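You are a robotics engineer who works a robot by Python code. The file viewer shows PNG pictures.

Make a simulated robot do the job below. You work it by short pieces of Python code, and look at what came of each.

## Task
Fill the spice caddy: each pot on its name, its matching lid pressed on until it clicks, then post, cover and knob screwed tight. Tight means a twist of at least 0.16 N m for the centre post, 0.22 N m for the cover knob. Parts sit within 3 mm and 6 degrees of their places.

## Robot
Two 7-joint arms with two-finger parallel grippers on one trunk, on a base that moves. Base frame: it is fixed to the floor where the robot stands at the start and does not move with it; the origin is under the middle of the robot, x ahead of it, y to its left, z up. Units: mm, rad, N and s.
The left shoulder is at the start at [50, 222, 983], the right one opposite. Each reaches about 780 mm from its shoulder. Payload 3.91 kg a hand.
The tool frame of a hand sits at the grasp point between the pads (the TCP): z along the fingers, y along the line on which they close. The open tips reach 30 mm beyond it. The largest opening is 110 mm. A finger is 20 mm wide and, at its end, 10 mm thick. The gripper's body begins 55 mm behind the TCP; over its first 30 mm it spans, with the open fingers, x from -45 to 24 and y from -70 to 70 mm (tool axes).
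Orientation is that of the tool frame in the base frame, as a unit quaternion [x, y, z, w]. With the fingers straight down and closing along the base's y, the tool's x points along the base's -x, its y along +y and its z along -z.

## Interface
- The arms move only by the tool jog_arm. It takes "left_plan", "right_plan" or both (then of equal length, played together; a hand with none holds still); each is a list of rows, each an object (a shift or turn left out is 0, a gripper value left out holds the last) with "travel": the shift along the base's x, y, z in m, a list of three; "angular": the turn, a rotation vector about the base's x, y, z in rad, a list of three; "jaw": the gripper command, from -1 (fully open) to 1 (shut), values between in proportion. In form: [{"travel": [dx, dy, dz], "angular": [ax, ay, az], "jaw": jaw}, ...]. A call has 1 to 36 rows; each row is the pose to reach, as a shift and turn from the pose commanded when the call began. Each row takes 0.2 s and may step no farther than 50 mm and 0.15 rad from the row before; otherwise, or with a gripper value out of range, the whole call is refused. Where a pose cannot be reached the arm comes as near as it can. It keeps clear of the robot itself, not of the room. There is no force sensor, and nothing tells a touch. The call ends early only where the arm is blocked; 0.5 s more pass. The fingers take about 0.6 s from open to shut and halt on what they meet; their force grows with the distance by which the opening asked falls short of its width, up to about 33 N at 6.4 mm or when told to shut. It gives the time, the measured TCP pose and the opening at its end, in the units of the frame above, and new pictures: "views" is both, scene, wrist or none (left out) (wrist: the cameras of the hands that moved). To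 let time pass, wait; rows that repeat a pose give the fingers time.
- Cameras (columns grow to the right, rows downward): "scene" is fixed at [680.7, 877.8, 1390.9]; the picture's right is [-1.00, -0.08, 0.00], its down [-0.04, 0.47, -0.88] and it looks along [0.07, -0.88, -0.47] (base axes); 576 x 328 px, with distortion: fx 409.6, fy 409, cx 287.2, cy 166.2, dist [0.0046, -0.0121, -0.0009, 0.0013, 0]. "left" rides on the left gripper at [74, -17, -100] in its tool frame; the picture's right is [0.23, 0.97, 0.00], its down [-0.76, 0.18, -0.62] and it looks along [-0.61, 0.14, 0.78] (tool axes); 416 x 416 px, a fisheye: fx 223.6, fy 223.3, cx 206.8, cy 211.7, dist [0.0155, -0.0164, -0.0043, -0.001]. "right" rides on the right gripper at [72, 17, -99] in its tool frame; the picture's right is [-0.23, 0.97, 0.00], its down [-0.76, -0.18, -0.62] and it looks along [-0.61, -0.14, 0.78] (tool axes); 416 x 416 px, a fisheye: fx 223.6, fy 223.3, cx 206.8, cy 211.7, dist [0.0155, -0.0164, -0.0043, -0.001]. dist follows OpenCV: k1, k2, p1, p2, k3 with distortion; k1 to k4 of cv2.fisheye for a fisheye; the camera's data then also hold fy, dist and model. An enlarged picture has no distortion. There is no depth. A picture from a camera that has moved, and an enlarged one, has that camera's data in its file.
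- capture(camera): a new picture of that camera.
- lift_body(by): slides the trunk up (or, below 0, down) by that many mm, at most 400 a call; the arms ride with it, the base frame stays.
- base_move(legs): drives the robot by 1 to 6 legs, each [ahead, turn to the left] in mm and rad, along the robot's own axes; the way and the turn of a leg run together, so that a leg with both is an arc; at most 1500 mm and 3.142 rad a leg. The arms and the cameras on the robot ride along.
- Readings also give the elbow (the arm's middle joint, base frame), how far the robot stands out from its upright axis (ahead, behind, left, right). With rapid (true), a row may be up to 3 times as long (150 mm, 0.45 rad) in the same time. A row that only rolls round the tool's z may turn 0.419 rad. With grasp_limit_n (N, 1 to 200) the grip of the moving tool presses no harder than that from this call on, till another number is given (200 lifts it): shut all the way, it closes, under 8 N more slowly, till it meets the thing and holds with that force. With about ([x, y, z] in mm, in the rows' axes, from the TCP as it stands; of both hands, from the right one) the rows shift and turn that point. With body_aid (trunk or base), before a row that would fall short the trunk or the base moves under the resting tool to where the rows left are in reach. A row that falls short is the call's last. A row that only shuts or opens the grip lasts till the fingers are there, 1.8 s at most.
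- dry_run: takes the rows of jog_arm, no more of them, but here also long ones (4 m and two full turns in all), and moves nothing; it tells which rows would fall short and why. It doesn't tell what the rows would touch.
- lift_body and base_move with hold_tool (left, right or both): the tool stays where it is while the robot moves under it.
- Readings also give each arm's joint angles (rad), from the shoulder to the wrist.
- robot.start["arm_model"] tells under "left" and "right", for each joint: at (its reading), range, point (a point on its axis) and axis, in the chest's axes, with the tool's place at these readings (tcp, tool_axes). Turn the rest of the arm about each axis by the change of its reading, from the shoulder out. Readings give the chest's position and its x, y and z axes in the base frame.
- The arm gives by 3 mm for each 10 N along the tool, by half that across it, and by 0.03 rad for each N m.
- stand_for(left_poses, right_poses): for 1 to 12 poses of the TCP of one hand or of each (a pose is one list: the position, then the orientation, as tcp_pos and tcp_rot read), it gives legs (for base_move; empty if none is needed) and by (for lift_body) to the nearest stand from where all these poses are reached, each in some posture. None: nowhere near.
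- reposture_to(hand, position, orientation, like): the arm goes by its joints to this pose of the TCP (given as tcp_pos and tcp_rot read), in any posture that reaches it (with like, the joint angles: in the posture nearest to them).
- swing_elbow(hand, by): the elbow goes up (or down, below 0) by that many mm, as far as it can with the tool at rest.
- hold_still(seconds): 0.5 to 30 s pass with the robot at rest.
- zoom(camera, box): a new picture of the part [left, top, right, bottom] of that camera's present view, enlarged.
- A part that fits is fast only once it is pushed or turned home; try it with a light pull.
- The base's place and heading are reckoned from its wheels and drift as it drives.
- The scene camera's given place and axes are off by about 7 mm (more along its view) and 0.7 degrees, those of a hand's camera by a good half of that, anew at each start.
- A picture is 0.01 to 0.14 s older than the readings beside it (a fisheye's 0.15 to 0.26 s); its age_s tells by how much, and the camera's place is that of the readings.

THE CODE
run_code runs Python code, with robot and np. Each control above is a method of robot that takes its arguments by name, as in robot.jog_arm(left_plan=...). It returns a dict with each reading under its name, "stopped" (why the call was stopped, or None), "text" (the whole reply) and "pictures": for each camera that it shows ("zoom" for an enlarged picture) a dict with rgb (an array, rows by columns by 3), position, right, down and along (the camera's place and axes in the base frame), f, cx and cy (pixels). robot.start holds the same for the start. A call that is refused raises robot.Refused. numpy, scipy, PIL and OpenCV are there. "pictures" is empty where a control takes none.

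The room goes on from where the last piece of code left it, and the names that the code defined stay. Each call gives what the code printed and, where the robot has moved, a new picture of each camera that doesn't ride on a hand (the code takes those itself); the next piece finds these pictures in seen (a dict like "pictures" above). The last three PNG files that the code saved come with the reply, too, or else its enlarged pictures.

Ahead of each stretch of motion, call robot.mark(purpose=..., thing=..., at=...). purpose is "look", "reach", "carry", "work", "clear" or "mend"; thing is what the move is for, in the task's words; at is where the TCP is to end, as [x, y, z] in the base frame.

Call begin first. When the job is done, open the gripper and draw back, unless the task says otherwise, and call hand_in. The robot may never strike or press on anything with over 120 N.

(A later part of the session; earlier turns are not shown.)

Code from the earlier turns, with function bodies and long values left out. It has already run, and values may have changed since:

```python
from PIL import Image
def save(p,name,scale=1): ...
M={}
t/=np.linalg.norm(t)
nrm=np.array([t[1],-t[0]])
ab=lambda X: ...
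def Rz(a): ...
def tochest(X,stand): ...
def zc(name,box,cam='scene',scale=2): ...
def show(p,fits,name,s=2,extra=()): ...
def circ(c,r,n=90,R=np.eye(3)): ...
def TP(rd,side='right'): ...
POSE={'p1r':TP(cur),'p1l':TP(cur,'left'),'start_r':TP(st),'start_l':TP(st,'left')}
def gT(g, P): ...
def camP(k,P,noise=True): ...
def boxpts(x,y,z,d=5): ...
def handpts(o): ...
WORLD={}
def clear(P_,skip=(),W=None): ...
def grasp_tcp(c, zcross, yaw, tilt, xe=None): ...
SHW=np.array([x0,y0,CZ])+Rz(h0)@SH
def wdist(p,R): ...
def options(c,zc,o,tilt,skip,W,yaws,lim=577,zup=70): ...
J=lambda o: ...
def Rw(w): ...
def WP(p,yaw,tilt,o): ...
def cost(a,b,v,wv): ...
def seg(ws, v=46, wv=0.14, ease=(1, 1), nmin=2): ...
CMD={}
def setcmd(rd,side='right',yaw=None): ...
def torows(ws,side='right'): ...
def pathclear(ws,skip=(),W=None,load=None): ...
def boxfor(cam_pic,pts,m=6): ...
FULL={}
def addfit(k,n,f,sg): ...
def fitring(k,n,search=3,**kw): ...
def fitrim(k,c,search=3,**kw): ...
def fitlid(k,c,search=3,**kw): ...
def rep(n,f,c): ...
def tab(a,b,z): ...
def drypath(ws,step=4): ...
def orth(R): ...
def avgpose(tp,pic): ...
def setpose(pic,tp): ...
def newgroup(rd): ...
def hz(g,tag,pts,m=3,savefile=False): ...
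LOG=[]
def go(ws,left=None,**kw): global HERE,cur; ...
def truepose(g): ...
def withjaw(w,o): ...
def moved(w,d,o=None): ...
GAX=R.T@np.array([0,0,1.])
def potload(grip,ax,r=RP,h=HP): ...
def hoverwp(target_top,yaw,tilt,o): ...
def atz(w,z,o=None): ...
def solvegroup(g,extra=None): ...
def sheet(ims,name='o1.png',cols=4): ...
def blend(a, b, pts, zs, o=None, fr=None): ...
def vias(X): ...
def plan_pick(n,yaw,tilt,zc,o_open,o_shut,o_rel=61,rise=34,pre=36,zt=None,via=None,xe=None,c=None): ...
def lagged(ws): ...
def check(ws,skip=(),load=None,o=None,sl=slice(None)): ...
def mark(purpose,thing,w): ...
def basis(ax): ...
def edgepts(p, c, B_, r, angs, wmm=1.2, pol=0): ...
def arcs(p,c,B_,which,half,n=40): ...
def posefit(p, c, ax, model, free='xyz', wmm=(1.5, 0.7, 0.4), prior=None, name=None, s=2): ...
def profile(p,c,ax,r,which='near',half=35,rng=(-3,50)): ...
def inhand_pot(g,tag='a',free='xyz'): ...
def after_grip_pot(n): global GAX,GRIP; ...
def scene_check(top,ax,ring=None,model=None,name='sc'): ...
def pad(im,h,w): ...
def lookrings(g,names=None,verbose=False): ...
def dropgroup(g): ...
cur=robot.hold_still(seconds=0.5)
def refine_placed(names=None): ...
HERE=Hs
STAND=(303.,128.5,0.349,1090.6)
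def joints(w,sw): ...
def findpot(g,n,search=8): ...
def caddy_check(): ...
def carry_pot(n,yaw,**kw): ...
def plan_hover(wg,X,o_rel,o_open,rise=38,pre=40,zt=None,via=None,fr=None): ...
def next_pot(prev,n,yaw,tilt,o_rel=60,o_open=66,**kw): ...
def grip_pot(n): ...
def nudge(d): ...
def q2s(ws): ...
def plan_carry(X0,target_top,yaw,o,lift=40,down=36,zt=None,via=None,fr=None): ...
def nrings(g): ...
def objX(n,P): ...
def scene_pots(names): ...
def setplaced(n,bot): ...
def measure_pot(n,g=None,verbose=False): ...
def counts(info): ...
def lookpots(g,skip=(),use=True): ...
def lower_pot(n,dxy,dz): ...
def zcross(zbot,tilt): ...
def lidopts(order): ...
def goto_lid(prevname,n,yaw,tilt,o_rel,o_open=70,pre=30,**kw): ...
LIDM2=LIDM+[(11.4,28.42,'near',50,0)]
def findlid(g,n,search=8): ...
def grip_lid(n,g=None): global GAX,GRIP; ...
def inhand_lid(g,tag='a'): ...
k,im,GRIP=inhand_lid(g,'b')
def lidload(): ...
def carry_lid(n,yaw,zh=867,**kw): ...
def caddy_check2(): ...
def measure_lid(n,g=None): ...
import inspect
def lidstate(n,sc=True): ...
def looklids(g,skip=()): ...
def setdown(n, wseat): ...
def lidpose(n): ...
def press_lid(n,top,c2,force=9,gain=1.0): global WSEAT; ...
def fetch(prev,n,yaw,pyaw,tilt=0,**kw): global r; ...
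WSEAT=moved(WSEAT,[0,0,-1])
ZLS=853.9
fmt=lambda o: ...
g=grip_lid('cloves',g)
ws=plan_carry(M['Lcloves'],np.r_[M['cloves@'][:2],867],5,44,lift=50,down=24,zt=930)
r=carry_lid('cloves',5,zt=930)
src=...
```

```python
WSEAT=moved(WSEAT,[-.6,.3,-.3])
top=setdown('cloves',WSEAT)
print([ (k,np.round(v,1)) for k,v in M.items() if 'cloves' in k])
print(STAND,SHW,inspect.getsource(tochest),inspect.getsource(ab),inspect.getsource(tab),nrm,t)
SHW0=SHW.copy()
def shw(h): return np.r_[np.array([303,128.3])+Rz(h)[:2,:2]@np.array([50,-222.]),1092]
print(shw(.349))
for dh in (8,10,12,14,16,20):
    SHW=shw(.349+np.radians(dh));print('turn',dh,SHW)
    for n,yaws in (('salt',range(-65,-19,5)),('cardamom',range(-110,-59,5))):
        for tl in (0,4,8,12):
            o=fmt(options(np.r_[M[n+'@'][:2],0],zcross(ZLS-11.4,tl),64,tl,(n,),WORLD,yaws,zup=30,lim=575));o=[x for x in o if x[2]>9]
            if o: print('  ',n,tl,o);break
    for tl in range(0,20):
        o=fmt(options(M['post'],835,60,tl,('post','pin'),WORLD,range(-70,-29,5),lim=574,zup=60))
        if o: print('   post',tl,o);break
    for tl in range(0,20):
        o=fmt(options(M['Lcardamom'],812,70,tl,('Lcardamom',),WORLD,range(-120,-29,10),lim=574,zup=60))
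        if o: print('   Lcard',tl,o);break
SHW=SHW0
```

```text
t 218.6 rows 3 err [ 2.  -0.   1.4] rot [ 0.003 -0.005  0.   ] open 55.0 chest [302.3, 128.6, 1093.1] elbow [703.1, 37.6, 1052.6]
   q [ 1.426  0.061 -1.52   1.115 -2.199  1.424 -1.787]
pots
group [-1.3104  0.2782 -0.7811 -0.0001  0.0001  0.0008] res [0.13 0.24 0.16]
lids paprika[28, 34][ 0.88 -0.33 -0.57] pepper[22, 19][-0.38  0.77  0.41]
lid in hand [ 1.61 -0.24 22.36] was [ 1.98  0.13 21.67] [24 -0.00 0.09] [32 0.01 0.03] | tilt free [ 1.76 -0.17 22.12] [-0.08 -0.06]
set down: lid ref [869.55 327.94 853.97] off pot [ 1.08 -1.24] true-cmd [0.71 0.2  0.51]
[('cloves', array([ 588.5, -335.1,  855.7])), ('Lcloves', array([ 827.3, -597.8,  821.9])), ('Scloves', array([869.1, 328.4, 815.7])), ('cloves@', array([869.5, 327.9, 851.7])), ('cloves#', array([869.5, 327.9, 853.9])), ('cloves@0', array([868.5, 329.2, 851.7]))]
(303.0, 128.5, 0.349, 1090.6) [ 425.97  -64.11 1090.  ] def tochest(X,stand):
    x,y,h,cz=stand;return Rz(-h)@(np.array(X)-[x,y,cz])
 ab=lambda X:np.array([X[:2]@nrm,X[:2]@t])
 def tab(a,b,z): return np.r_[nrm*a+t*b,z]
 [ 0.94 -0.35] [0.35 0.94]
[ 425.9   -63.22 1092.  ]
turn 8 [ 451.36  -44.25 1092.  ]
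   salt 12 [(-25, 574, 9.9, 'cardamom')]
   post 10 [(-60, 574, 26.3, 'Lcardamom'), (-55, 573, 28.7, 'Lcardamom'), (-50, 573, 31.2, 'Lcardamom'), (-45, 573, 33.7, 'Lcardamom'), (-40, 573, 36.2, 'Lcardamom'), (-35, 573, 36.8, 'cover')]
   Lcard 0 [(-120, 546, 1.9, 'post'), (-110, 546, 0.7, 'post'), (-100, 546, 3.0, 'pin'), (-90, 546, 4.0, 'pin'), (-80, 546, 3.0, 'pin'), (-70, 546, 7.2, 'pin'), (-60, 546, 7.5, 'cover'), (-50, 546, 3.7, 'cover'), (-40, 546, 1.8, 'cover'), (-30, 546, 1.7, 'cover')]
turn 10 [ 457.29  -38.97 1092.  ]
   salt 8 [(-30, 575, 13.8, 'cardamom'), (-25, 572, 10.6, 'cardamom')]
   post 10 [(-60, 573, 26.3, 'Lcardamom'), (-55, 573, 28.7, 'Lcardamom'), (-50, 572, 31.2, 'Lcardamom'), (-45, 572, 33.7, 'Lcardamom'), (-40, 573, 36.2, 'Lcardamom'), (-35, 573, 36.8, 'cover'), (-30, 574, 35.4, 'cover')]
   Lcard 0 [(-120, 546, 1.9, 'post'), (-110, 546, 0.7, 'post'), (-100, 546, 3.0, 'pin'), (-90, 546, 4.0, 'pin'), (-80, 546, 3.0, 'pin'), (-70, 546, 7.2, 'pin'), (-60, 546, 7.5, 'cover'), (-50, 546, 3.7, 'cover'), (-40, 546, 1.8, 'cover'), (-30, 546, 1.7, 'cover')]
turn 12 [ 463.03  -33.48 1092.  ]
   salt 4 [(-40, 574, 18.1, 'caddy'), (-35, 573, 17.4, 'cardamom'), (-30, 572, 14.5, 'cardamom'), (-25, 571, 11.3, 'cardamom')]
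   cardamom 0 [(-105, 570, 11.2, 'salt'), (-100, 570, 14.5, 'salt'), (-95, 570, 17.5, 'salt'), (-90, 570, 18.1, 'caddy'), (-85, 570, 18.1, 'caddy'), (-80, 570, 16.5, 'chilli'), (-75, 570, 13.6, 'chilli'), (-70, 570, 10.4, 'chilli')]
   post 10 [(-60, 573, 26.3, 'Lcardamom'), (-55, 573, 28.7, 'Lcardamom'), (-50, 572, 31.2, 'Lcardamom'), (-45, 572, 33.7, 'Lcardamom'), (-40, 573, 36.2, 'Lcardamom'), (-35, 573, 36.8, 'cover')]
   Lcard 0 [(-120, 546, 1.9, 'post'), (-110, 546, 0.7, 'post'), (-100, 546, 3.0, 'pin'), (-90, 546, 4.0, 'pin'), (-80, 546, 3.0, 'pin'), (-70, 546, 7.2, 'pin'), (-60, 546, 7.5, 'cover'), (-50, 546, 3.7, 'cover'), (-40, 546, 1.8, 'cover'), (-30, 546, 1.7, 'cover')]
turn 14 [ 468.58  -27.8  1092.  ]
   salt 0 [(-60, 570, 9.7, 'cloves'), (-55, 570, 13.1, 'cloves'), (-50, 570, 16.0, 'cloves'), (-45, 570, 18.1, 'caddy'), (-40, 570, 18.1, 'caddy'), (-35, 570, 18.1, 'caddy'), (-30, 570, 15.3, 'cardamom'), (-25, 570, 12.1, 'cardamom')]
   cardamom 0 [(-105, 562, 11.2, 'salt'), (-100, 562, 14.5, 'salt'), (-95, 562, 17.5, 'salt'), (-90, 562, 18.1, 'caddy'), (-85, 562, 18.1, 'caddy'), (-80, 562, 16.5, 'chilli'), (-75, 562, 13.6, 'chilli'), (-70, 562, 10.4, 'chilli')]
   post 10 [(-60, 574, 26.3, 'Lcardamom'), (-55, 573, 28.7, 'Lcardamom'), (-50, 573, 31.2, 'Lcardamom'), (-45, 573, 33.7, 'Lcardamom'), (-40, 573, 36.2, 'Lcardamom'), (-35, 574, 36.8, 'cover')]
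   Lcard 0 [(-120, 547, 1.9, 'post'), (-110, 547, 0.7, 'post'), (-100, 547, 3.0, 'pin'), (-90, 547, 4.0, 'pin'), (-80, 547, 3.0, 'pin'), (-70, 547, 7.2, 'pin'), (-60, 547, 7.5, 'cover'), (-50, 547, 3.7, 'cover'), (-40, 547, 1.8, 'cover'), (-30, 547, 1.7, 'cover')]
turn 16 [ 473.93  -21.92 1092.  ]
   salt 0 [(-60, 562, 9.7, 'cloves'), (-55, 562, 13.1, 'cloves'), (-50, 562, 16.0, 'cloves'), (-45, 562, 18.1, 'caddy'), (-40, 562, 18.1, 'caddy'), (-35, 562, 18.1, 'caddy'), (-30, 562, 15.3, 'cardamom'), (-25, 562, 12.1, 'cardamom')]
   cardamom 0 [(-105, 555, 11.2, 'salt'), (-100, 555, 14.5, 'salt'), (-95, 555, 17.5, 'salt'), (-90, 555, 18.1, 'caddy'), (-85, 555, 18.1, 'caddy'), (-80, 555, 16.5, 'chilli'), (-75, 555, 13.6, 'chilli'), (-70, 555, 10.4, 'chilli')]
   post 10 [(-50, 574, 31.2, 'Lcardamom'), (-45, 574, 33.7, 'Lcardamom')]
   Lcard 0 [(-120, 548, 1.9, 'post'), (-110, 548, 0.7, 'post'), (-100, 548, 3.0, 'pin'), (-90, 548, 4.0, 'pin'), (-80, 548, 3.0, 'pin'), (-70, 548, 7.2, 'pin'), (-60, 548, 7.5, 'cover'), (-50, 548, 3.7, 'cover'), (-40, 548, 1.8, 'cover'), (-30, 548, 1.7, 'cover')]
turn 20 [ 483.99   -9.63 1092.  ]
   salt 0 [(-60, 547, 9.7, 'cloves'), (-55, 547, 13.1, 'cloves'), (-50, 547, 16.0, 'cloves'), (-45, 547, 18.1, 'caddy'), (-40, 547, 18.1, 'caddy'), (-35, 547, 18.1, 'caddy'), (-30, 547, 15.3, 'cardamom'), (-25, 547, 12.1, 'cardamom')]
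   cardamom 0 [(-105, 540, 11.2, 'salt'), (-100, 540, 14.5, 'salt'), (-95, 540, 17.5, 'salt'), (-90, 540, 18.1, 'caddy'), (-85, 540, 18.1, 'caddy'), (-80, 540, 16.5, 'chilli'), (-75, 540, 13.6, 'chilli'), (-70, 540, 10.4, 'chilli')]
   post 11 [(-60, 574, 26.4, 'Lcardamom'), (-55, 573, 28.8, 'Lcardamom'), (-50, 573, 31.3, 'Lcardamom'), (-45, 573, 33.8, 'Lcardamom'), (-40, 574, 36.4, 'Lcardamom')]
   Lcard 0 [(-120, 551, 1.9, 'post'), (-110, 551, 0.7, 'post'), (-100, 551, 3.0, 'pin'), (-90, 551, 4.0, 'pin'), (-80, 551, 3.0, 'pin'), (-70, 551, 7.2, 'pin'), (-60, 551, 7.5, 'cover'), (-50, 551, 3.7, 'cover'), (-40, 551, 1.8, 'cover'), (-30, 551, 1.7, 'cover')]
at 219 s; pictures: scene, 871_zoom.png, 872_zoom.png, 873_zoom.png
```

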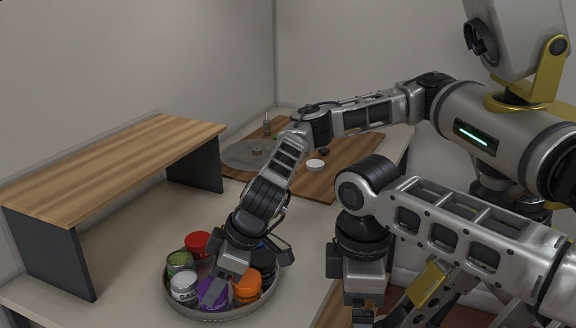

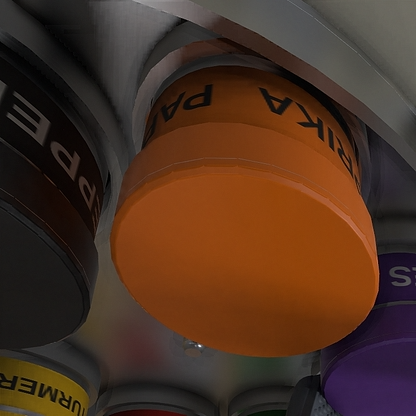

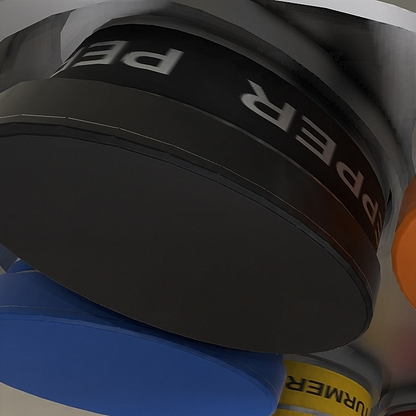

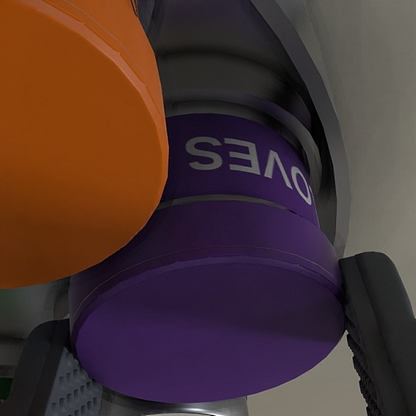

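```python
print(fmt(options(M['Lsalt'],812,70,0,('Lsalt',),WORLD,range(-80,-19,10))))
ok=goto_lid('cloves lid','salt',-50,0,64)
if ok:
    g=newgroup(cur);save(FULL[g],'full.png',2);GP3=g
    kk=hz(g,'knob',np.vstack([circ(np.r_[M['knob'][:2],810],22),circ(np.r_[M['knob'][:2],834],24)]),savefile=True)
    g=grip_lid('salt',g);print(g)
```

```text
[(-80, 328, 27.0, 'cover'), (-70, 328, 30.1, 'cover'), (-60, 328, 31.4, 'knob'), (-50, 328, 24.3, 'knob'), (-40, 328, 19.5, 'knob'), (-30, 328, 17.8, 'knob'), (-20, 328, 19.0, 'knob')]
rows 23 clear (3.3, 'cloves', 0) reach 312..518
every row is in reach
t 219.2 rows 1 err [ 0.9  0.3 -0.4] rot [ 0.001 -0.007 -0.   ] open 64.2 chest [302.5, 128.6, 1093.0] elbow [702.2, 40.2, 1049.0]
   q [ 1.426  0.061 -1.522  1.115 -2.201  1.424 -1.785]
t 223.3 rows 20 err [ 1.4  0.2 -0.8] rot [-0.005  0.003  0.004] open 69.9 chest [304.0, 129.0, 1091.9] elbow [441.7, -359.0, 1130.0]
   q [ 1.192  1.953 -1.414  2.1   -1.553  1.335 -1.77 ]
salt lid seen [ 696.01 -242.26  821.37] d [ 0.13 -0.17 -0.5 ] [35 -0.02 0.04] [40 0.00 0.03] | plane fit [-0.    0.08  0.  ] 28.33959488197346
descend [ -0.89   0.39 -29.35]
t 224.4 rows 4 err [ 0.6 -0.3 -0.9] rot [-0.005  0.003  0.004] open 69.9 chest [304.1, 129.0, 1091.9] elbow [450.8, -358.7, 1128.3]
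   q [ 1.152  1.929 -1.484  2.089 -1.602  1.237 -1.751]
t 225.0 rows 1 err [ 0.6 -0.5 -0.9] rot [0.005 0.002 0.002] open 55.5 chest [304.1, 129.1, 1091.9] elbow [447.6, -358.1, 1126.6]
   q [ 1.154  1.93  -1.485  2.084 -1.592  1.232 -1.763]
lid in hand [-0.86  0.06 20.9 ] was [-0.56  0.13 20.52] [33 0.00 0.04] [33 0.00 0.04] | tilt free [-0.84  0.07 20.86] [-0.09 -0.18]
p78
at 225 s; pictures: scene, full.png, p77knob.png, o1.png
```

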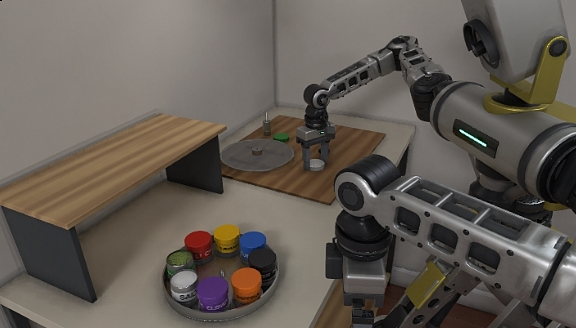

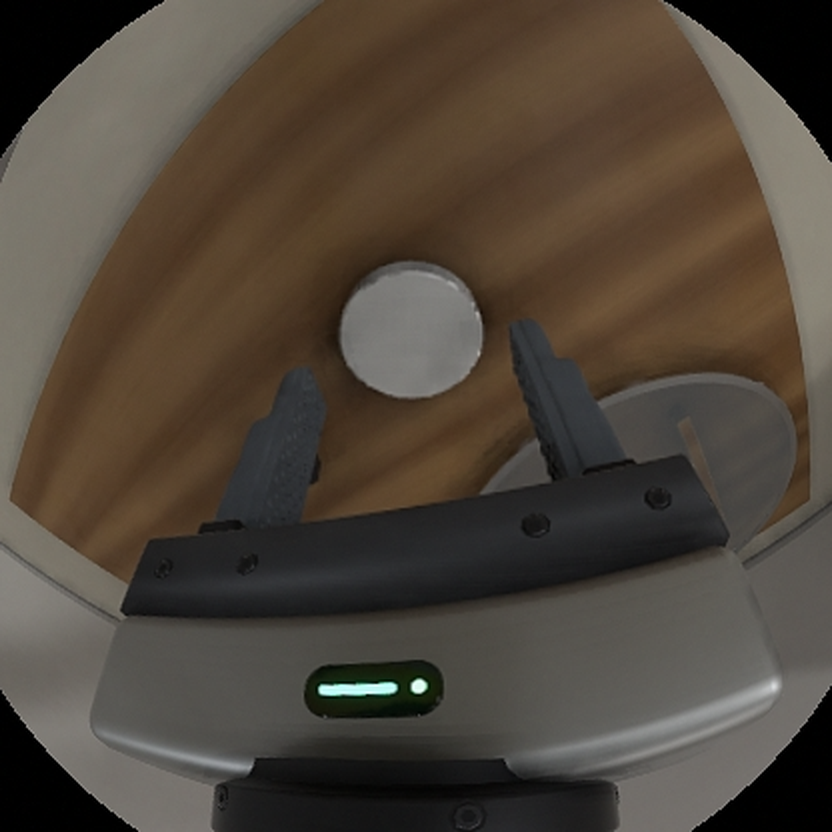

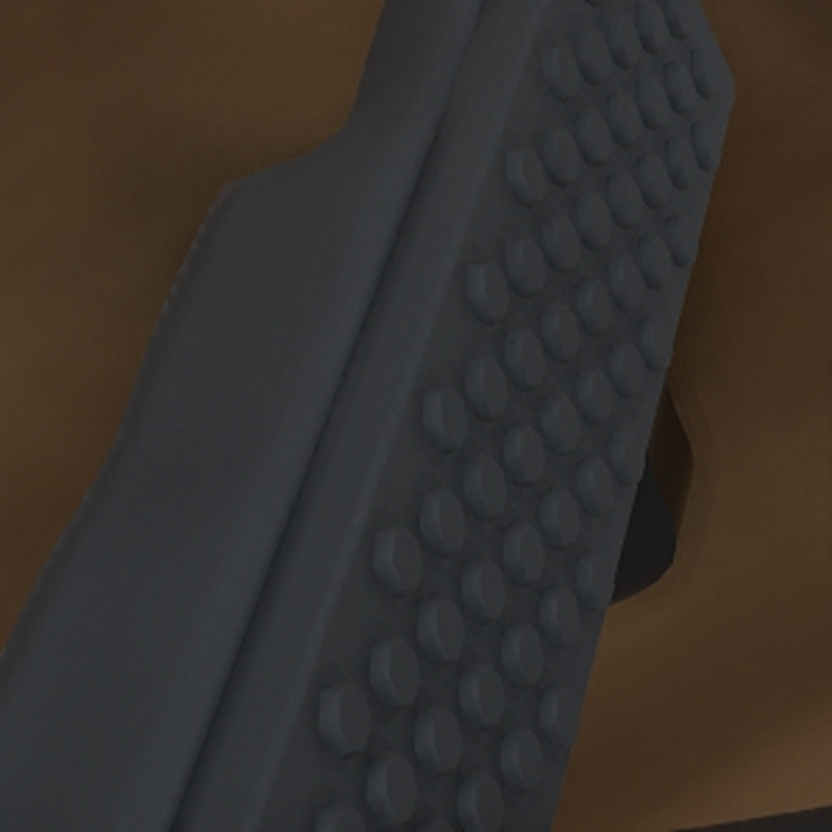

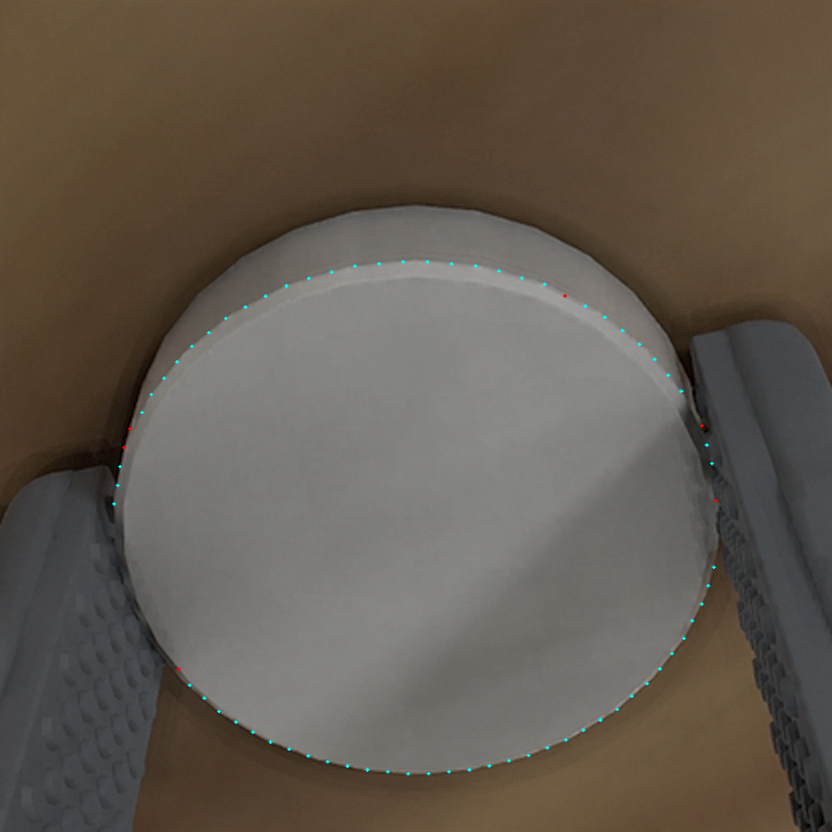

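```python
LB=robot.capture(camera='left')['pictures']['left'];zc('lh0',[315,215,405,328]);before=cur
wend=hoverwp(np.r_[M['salt@'][:2],855],-42,0,44)
mark('carry','salt lid',wend)
go([moved(HERE,[0,0,6]),moved(HERE,[0,0,26]),moved(HERE,[0,0,56]),moved(HERE,[0,0,76])])
before=cur
cur=robot.base_move(legs=[[0,0.262]],hold_tool='left');print(cur['text'])
LA=robot.capture(camera='left')['pictures']['left'];zc('lh1',[315,215,405,328])
RA=robot.capture(camera='right')['pictures']['right']
Image.fromarray(np.hstack([LB['rgb'],LA['rgb'],RA['rgb']])).save('o1.png')
```

```text
t 226.3 rows 4 err [-0.2 -1.9 -1.6] rot [0.005 0.002 0.002] open 55.5 chest [304.1, 129.0, 1091.8] elbow [430.4, -361.8, 1128.0]
   q [ 1.248  1.988 -1.293  2.11  -1.466  1.489 -1.789]
time: 229.2
left_tcp_pos: [626.4, 453.6, 959.5]
left_tcp_rot: [0.0, 1.0, 0.0, -0.001]
left_opening: 110.1
left_joint angles: [1.752, 0.471, -1.621, 1.639, -1.407, 1.593, -2.58]
left_elbow: [371.9, 592.0, 1140.9]
right_tcp_pos: [775.5, -130.5, 918.4]
right_tcp_rot: [0.301, 0.954, 0.0, -0.001]
right_opening: 55.5
right_joint angles: [1.234, 1.986, -1.285, 2.108, -1.466, 1.484, -1.789]
right_elbow: [553.6, -308.4, 1132.7]
trunk travel left (down, up): [-334.0, 149.0]
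robot x, y, heading: [303.5, 132.0, 0.603]
stands out: [503.0, 293.0, 399.0, 559.0]
chest position: [304.1, 129.1, 1092.1]
chest axes: [[0.8231, 0.5678, -0.0001], [-0.5678, 0.8231, 0.0], [0.0001, 0.0, 1.0]]
at 229 s; pictures: scene, lh0.png, lh1.png, o1.png
```

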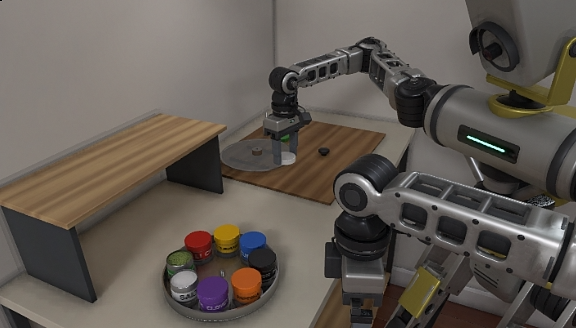

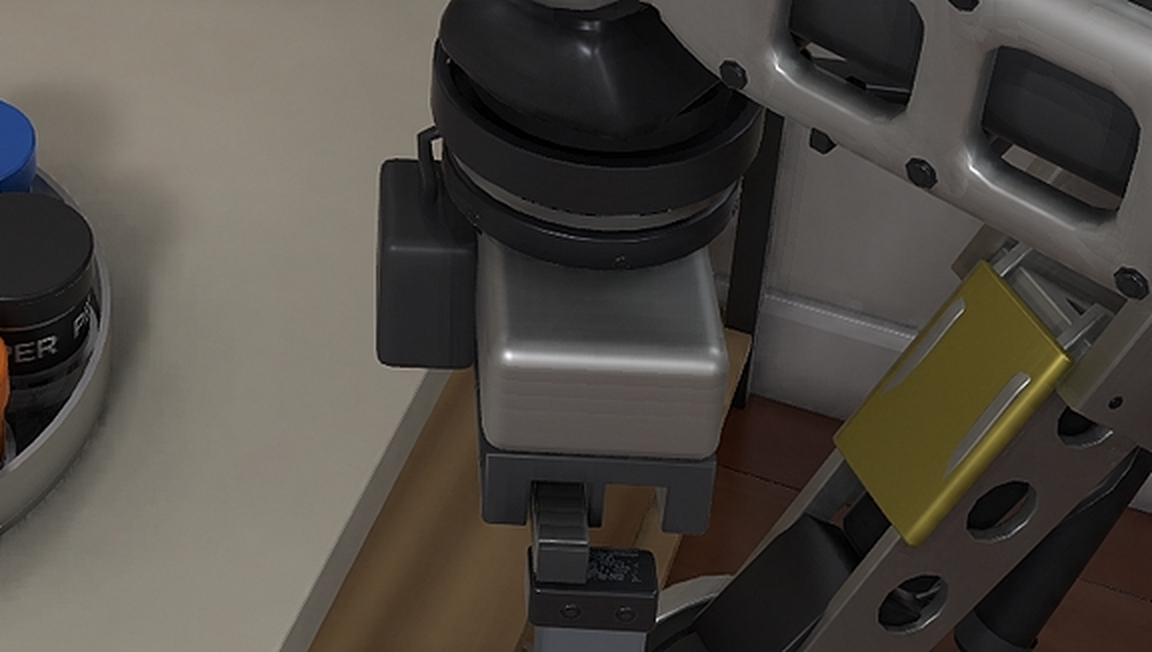

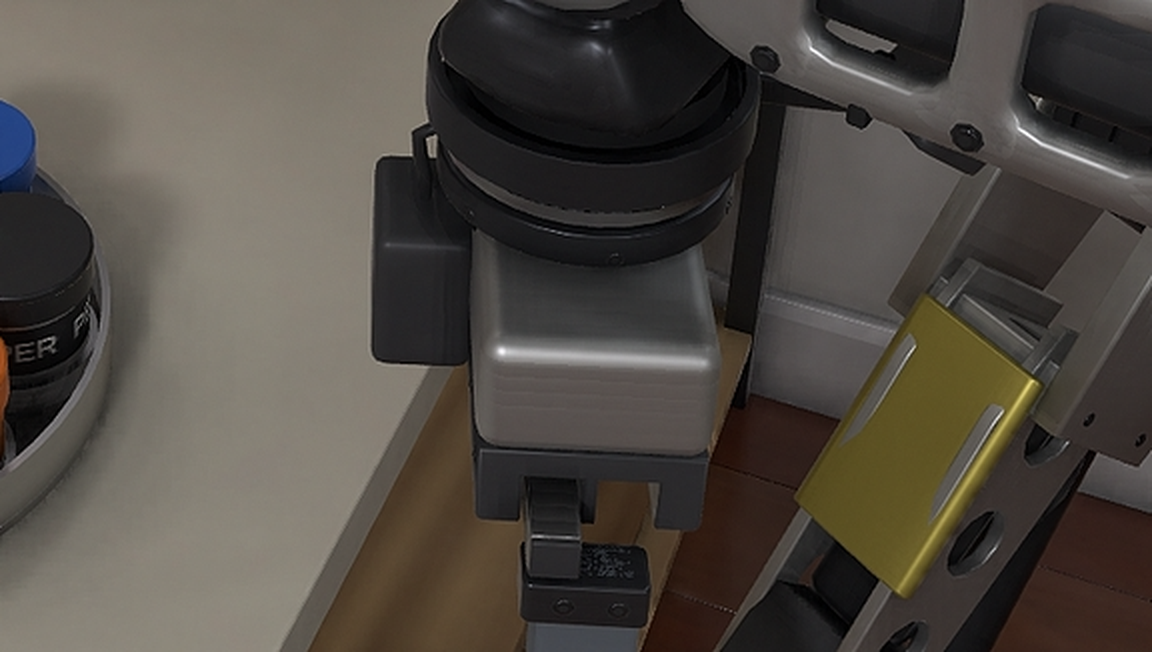

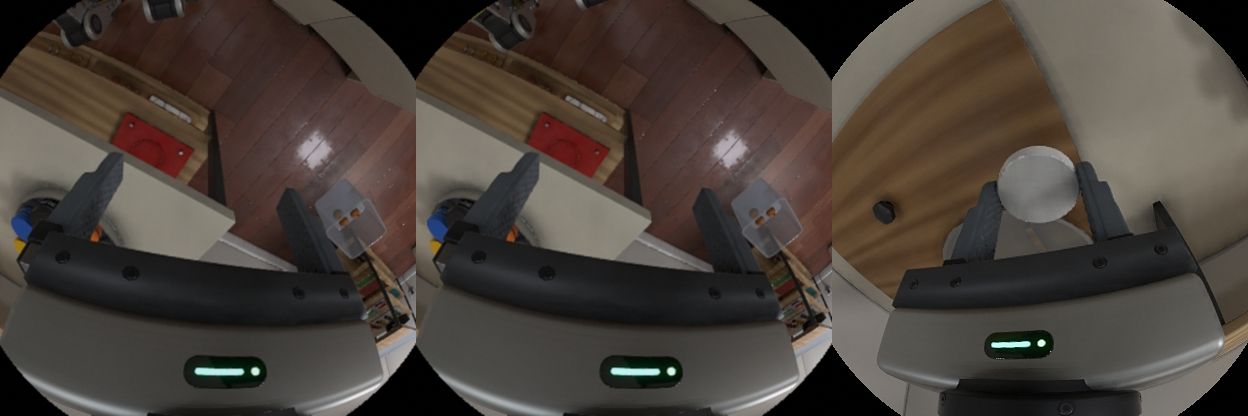

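```python
hd=lambda c:np.arctan2(c['chest axes'][0][1],c['chest axes'][0][0])
hs=[hd(c) for _,c in LOG[-30:]];cs=np.array([c['chest position'] for _,c in LOG[-30:]]);print(np.mean(hs),np.std(hs),cs.mean(0),cs.std(0),hd(cur),[c['robot x, y, heading'] for _,c in LOG[-3:]])
pr,Rr=TP(cur);yw=np.arctan2(-Rr[1,0],-Rr[0,0]);print('read',pr,np.degrees(yw))
for dh in (0.254,0.2567):
    c0=np.array([303.5,128.5,0]);print(dh,c0+Rz(dh)@(HERE[:3]-c0),np.degrees(HERE[3]+dh))
print([np.round(np.array(c['right_tcp_pos'])-h[:3],1) for h,c in LOG[-4:]])
g=newgroup(cur);GT=g;print(POSE[g][0])
k,im,gr=inhand_lid(g);p,R=POSE[g];top=p+R@GRIP
i3=scene_check(top,np.array([0,0,1.]),model=LIDM2)
kk=hz(g,'knob',np.vstack([circ(np.r_[M['knob'][:2],810],24),circ(np.r_[M['knob'][:2],834],26)]),savefile=True)
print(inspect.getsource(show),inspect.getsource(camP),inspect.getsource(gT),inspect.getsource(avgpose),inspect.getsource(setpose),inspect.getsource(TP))
Image.fromarray(i3).save('o1.png')
```

```text
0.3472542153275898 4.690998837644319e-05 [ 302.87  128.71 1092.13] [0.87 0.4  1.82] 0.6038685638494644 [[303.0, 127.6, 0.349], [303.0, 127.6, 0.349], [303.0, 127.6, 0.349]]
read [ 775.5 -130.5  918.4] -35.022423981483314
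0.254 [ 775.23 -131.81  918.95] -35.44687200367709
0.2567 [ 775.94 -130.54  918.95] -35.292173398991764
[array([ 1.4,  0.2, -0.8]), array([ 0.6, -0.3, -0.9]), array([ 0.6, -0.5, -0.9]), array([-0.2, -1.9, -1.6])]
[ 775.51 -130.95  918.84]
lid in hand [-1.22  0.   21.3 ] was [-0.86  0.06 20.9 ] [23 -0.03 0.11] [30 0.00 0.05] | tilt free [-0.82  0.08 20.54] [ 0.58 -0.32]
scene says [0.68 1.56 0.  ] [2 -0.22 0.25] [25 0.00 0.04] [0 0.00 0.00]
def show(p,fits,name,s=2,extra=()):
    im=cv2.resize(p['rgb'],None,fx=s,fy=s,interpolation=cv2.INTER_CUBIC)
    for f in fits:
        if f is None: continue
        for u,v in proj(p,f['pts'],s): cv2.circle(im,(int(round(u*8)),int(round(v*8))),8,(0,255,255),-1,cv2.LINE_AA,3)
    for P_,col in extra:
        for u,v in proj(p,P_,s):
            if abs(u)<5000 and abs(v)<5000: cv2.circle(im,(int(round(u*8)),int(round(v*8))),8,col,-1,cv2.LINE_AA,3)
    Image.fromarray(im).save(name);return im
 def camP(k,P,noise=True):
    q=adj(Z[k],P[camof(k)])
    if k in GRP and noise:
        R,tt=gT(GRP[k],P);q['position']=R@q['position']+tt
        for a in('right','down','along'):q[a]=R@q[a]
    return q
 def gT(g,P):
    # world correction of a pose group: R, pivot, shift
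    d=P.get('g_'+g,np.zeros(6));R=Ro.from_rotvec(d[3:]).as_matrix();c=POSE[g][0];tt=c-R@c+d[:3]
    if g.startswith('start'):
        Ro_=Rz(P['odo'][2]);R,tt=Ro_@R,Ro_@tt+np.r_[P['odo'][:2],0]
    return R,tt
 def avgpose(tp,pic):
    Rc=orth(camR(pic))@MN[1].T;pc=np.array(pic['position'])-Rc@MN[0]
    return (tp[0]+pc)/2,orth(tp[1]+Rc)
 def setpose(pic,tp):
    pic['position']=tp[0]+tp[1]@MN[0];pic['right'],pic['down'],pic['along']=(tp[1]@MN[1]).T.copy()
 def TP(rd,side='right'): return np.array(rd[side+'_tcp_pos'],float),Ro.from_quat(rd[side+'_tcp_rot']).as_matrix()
at 229 s; pictures: sc.png, p79knob.png, o1.png
```

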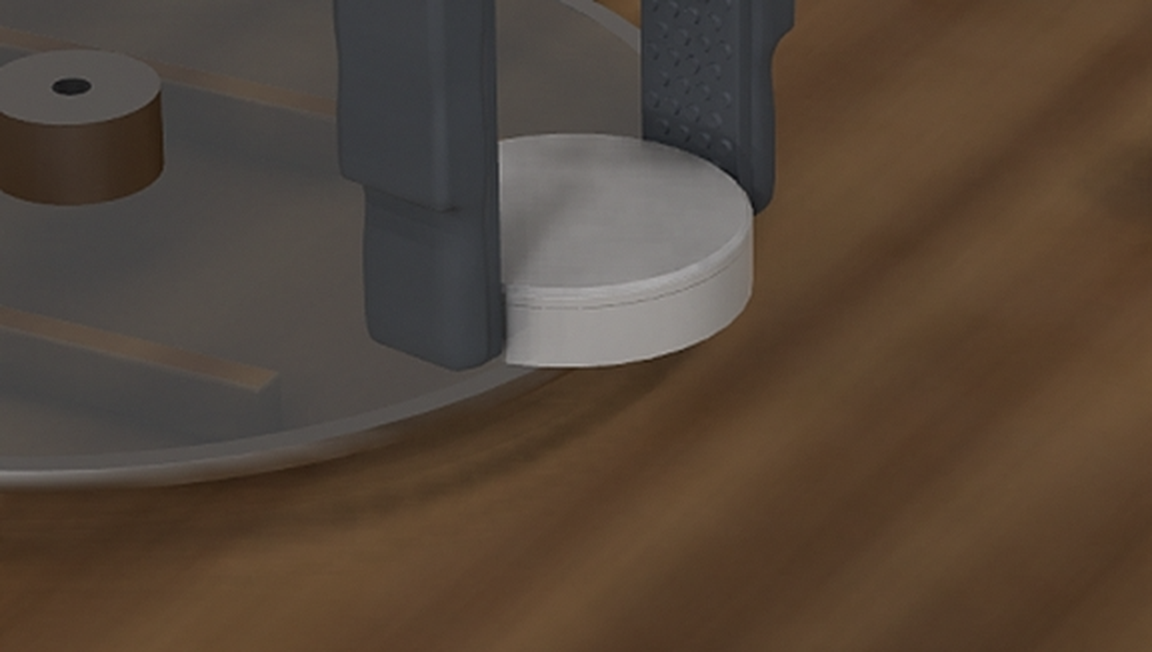

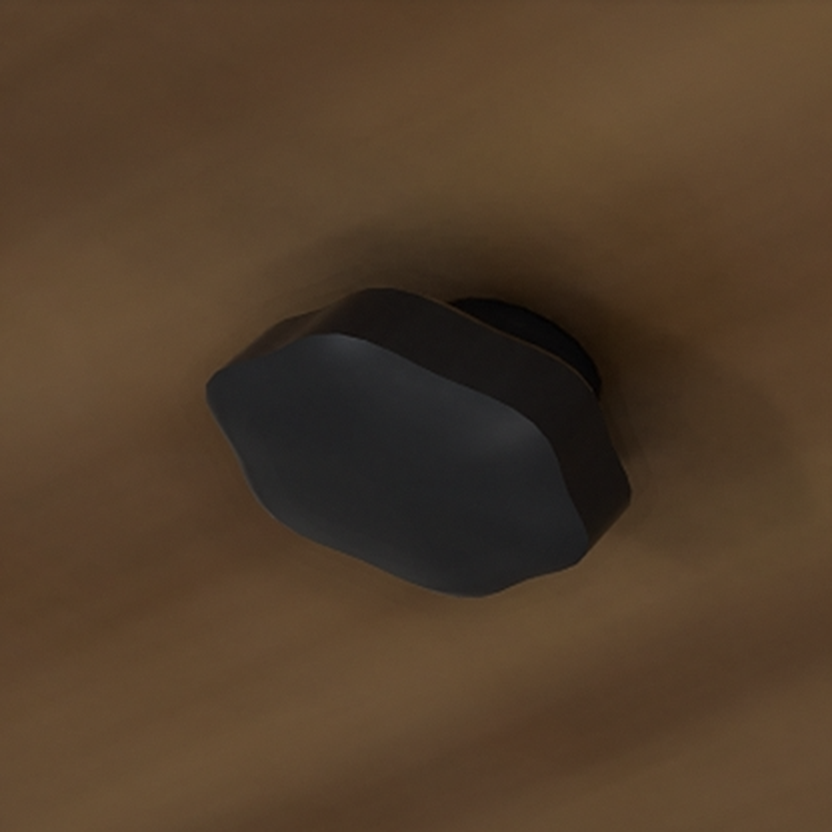

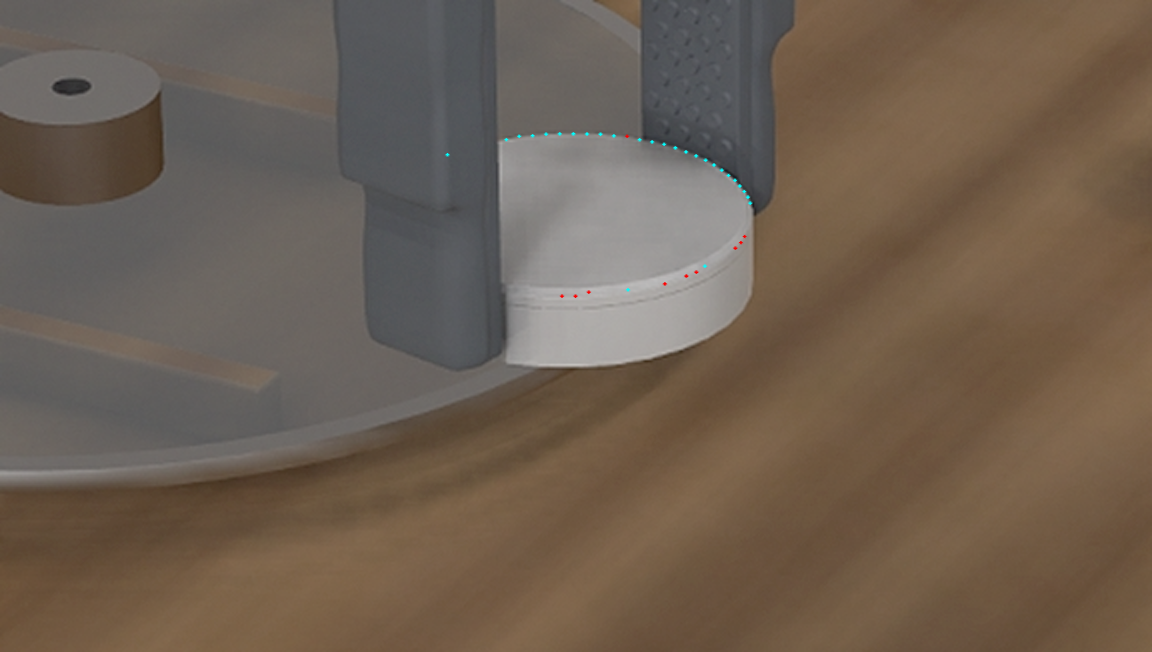

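```python
HERE=WP([775.9,-130.6,918.95],-35.29,0,44);CMD['right']=(HERE[:3].copy(),Rw(HERE))
STAND=(303.5,128.8,0.6039,1092.);SHW=shw(.6039);h0=.6039;print(SHW)
wh=hoverwp(np.r_[M['salt@'][:2],867.3],-42,0,44);b1=moved(wh,[0,0,24])
ws=seg([HERE,*blend(HERE,b1,[tab(750,330,0)],[925],44),b1])+[moved(wh,[0,0,11]),moved(wh,[0,0,3]),wh,wh,wh]
if check(ws,load=lidload(),o=56) and caddy_check2():
    go(ws);r=measure_lid('salt');print(r)
```

```text
[ 470.22  -26.04 1092.  ]
rows 17 clear (5.3, 'salt', 34) reach 321..566
every row is in reach
caddy wall [-0.22  0.43] [7 -0.24 0.24] [22 0.01 0.11] pots moved [0.4 0.3 0.2 0.3 0.5]
t 232.7 rows 17 err [-0.  -1.1 -3.2] rot [0.007 0.002 0.005] open 55.5 chest [304.1, 129.1, 1092.2] elbow [747.3, 78.3, 1063.1]
   q [ 1.449  0.304 -1.278  0.688 -1.84   1.637 -1.452]
group [ 0.1649 -0.4869  0.5076 -0.0001 -0.0001 -0.    ] res [0.01]
pots
group [ 0.1159  0.0401  1.1277  0.0003  0.0002 -0.0002] res [0.66 0.15 0.32 0.5 ]
lids paprika[26, 35][ 0.22 -0.71 -0.66] pepper[23, 34][-0.1  -0.39 -0.36] cumin[34, 23][-0.11  0.59  0.46] cloves[27, 40][-0.29  0.43 -0.03]
group [ 0.1161  0.0332  1.1246  0.0003  0.0002 -0.0002] res [0.66 0.14 0.3  0.5 ]
lid in hand [-0.91  0.02 21.11] was [-0.86  0.06 20.9 ] [23 0.01 0.08] [33 -0.00 0.04] | tilt free [-0.9   0.03 21.08] [ 0.01 -0.07]
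own pot [0.27 0.02 0.  ] [31 0.01 0.05] [33 -0.01 0.05]
lid ref [928.65 304.79 866.4 ] off pot [-0.56 -1.87] axis [-0.05 -0.09] true-cmd [-0.14 -1.76 -1.2 ]
scene says [-0.17  0.75  0.  ] [14 0.11 0.14] [14 -0.12 0.17] [26 -0.09 0.12]
('p80', array([928.65, 304.79, 866.4 ]), array([929.49, 306.69, 851.7 ]))
at 233 s; pictures: scene, cd.png, sc.png, o1.png
```

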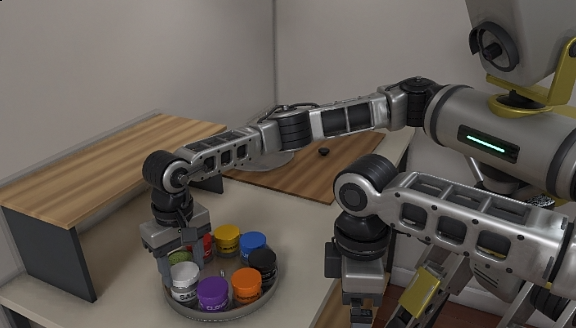

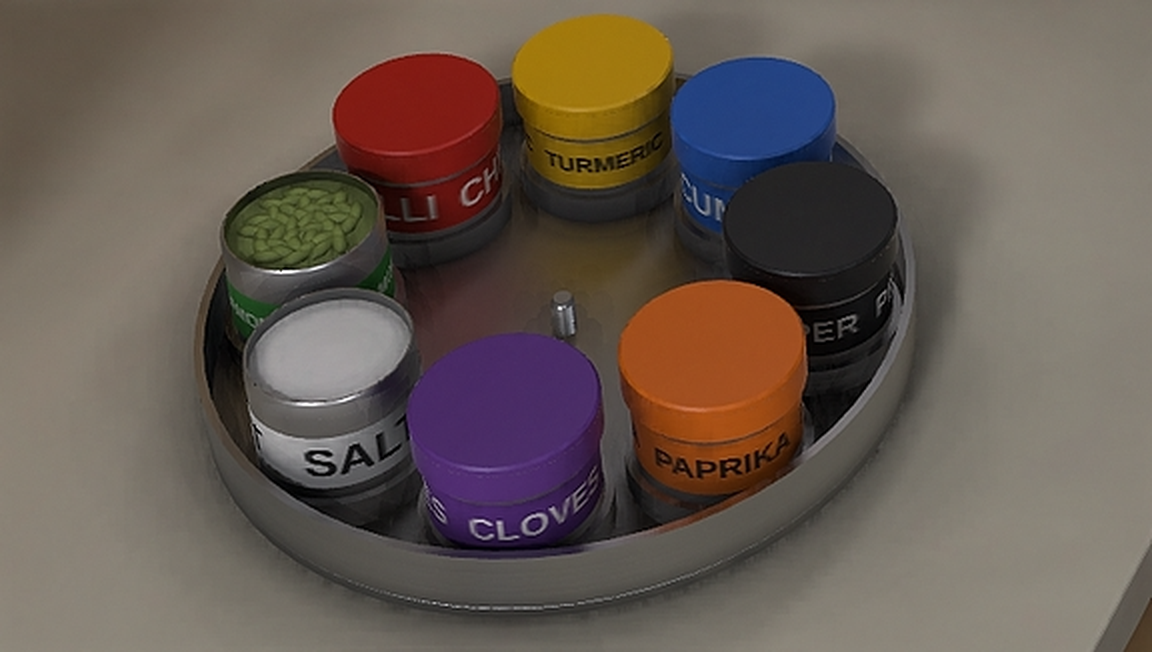

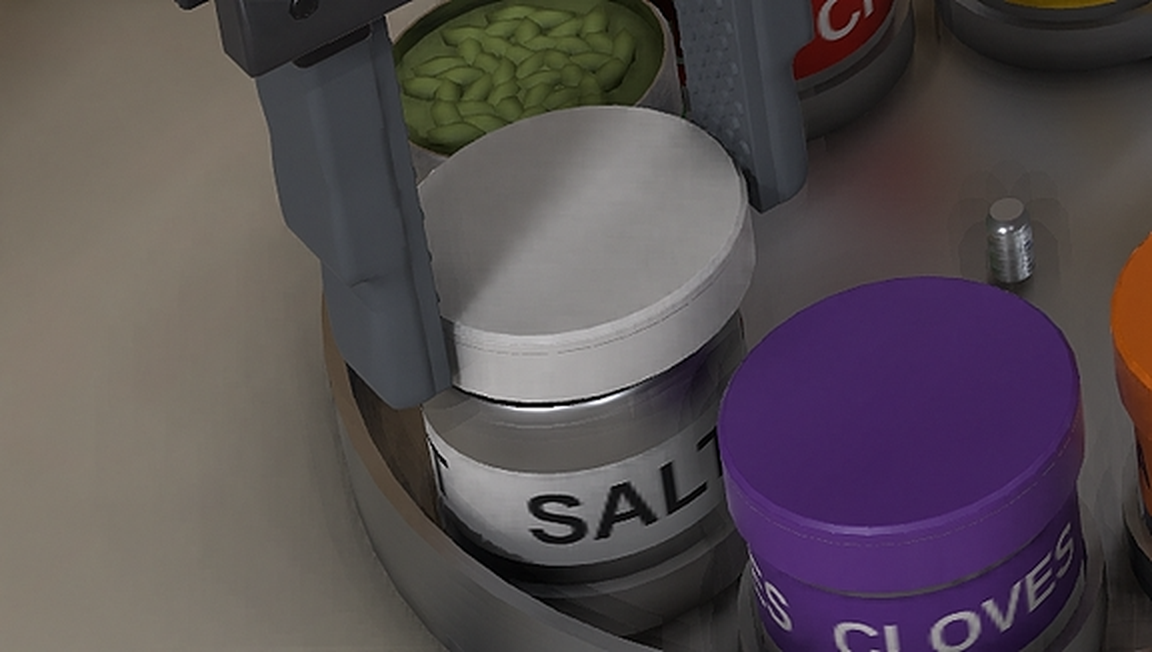

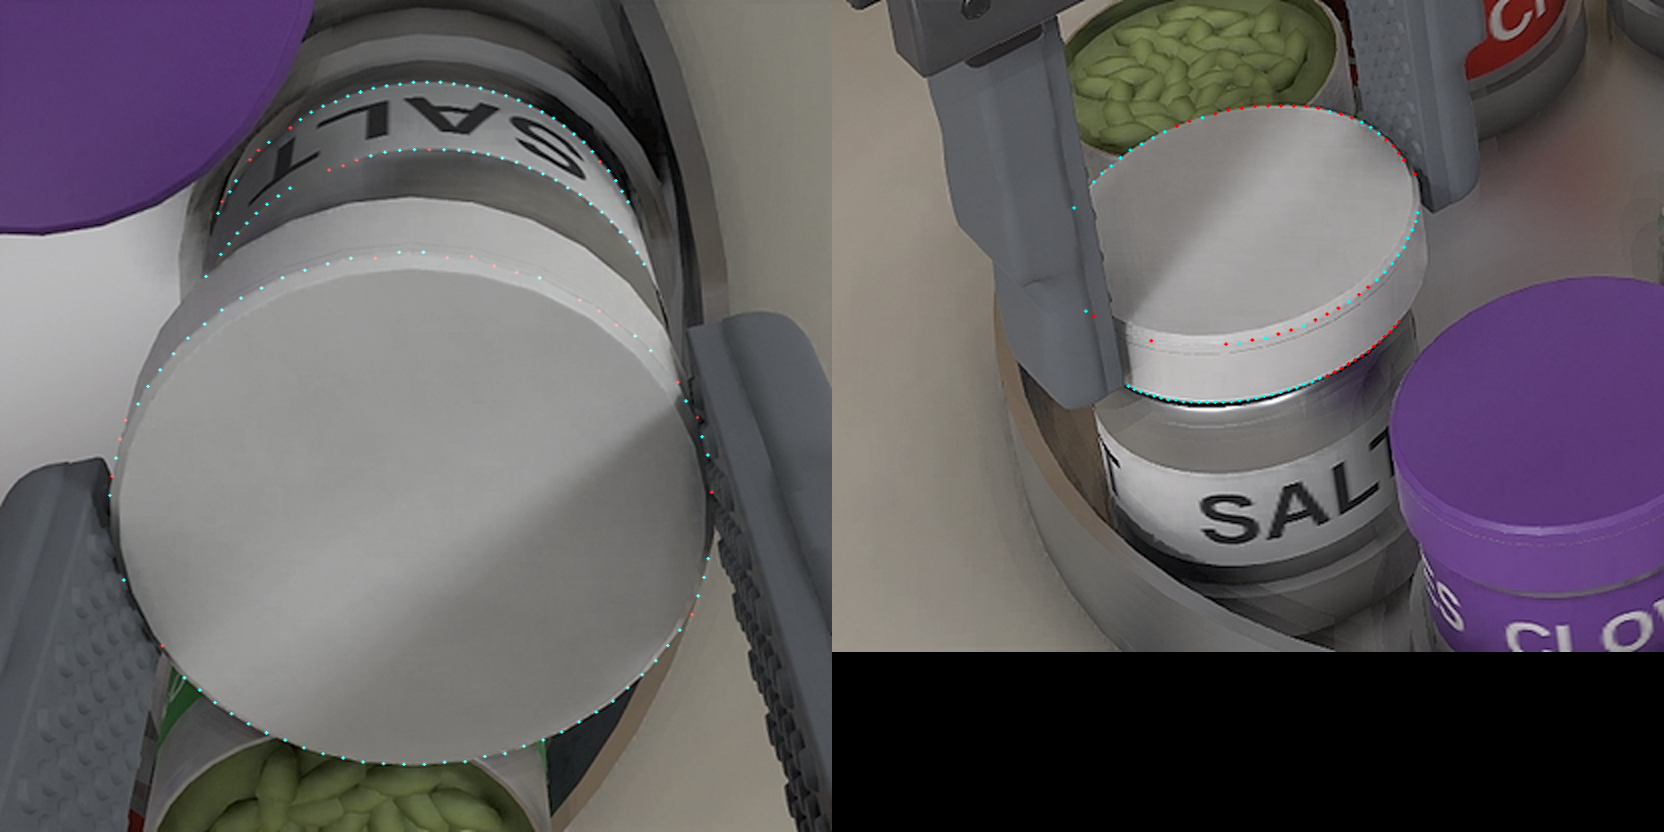

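```python
print(press_lid('salt',r[1],r[2],gain=.92))
```

```text
give [-0. -0.  1.]
correction [0.65 1.74] dz -12.498981588135052
t 233.9 rows 4 err [-1.  -0.  -2.5] rot [0.004 0.    0.005] open 55.5 chest [304.1, 129.0, 1092.1] elbow [744.4, 83.2, 1061.0]
   q [ 1.438  0.286 -1.283  0.656 -1.843  1.616 -1.464]
t 235.0 rows 5 err [-1.3 -1.8  7.7] rot [0.004 0.    0.003] open 55.5 chest [301.7, 128.1, 1092.9] elbow [743.7, 84.3, 1057.7]
   q [ 1.433  0.281 -1.286  0.642 -1.845  1.607 -1.471]
pots
group [ 0.1573  1.2742 -0.5657  0.0009 -0.0003  0.0003] res [0.72 0.02 0.37 0.3 ]
lids paprika[27, 32][ 0.33 -0.68 -0.56] pepper[26, 28][-0.03 -0.05 -0.02] cumin[34, 22][0.07 1.23 0.97] cloves[33, 39][-0.11  0.33  0.09]
lid in hand [-0.83  0.1  20.78] was [-0.86  0.06 20.9 ] [26 -0.00 0.07] [31 0.00 0.04] | tilt free [-0.73  0.11 20.61] [-0.24 -0.21]
lid ref [929.29 307.67 853.85] off pot [0.07 1.  ] true-cmd [-0.29 -0.61  7.63]
t 235.9 rows 4 err [-1.  -1.  -1.1] rot [0.005 0.002 0.003] open 55.5 chest [303.4, 128.9, 1091.5] elbow [744.0, 84.0, 1057.5]
   q [ 1.442  0.286 -1.286  0.656 -1.841  1.62  -1.464]
pots
group [ 0.529   0.7978 -0.3125  0.0007 -0.0003  0.0003] res [0.71 0.06 0.41 0.36]
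lids paprika[26, 34][ 0.38 -0.63 -0.39] pepper[28, 29][ 0.01 -0.03  0.03] cumin[34, 24][-0.24  0.47  0.4 ] cloves[34, 39][-0.1   0.43  0.2 ]
lid in hand [-0.78  0.1  20.73] was [-0.86  0.06 20.9 ] [26 0.00 0.08] [31 0.01 0.04] | tilt free [-0.65  0.12 20.48] [ 0.04 -0.34]
lid ref [929.34 307.82 857.87] off pot [0.12 1.15] true-cmd [-0.16 -0.48 -1.2 ]
True
at 236 s; pictures: scene, sc1.png, o1.png, o2.png
```

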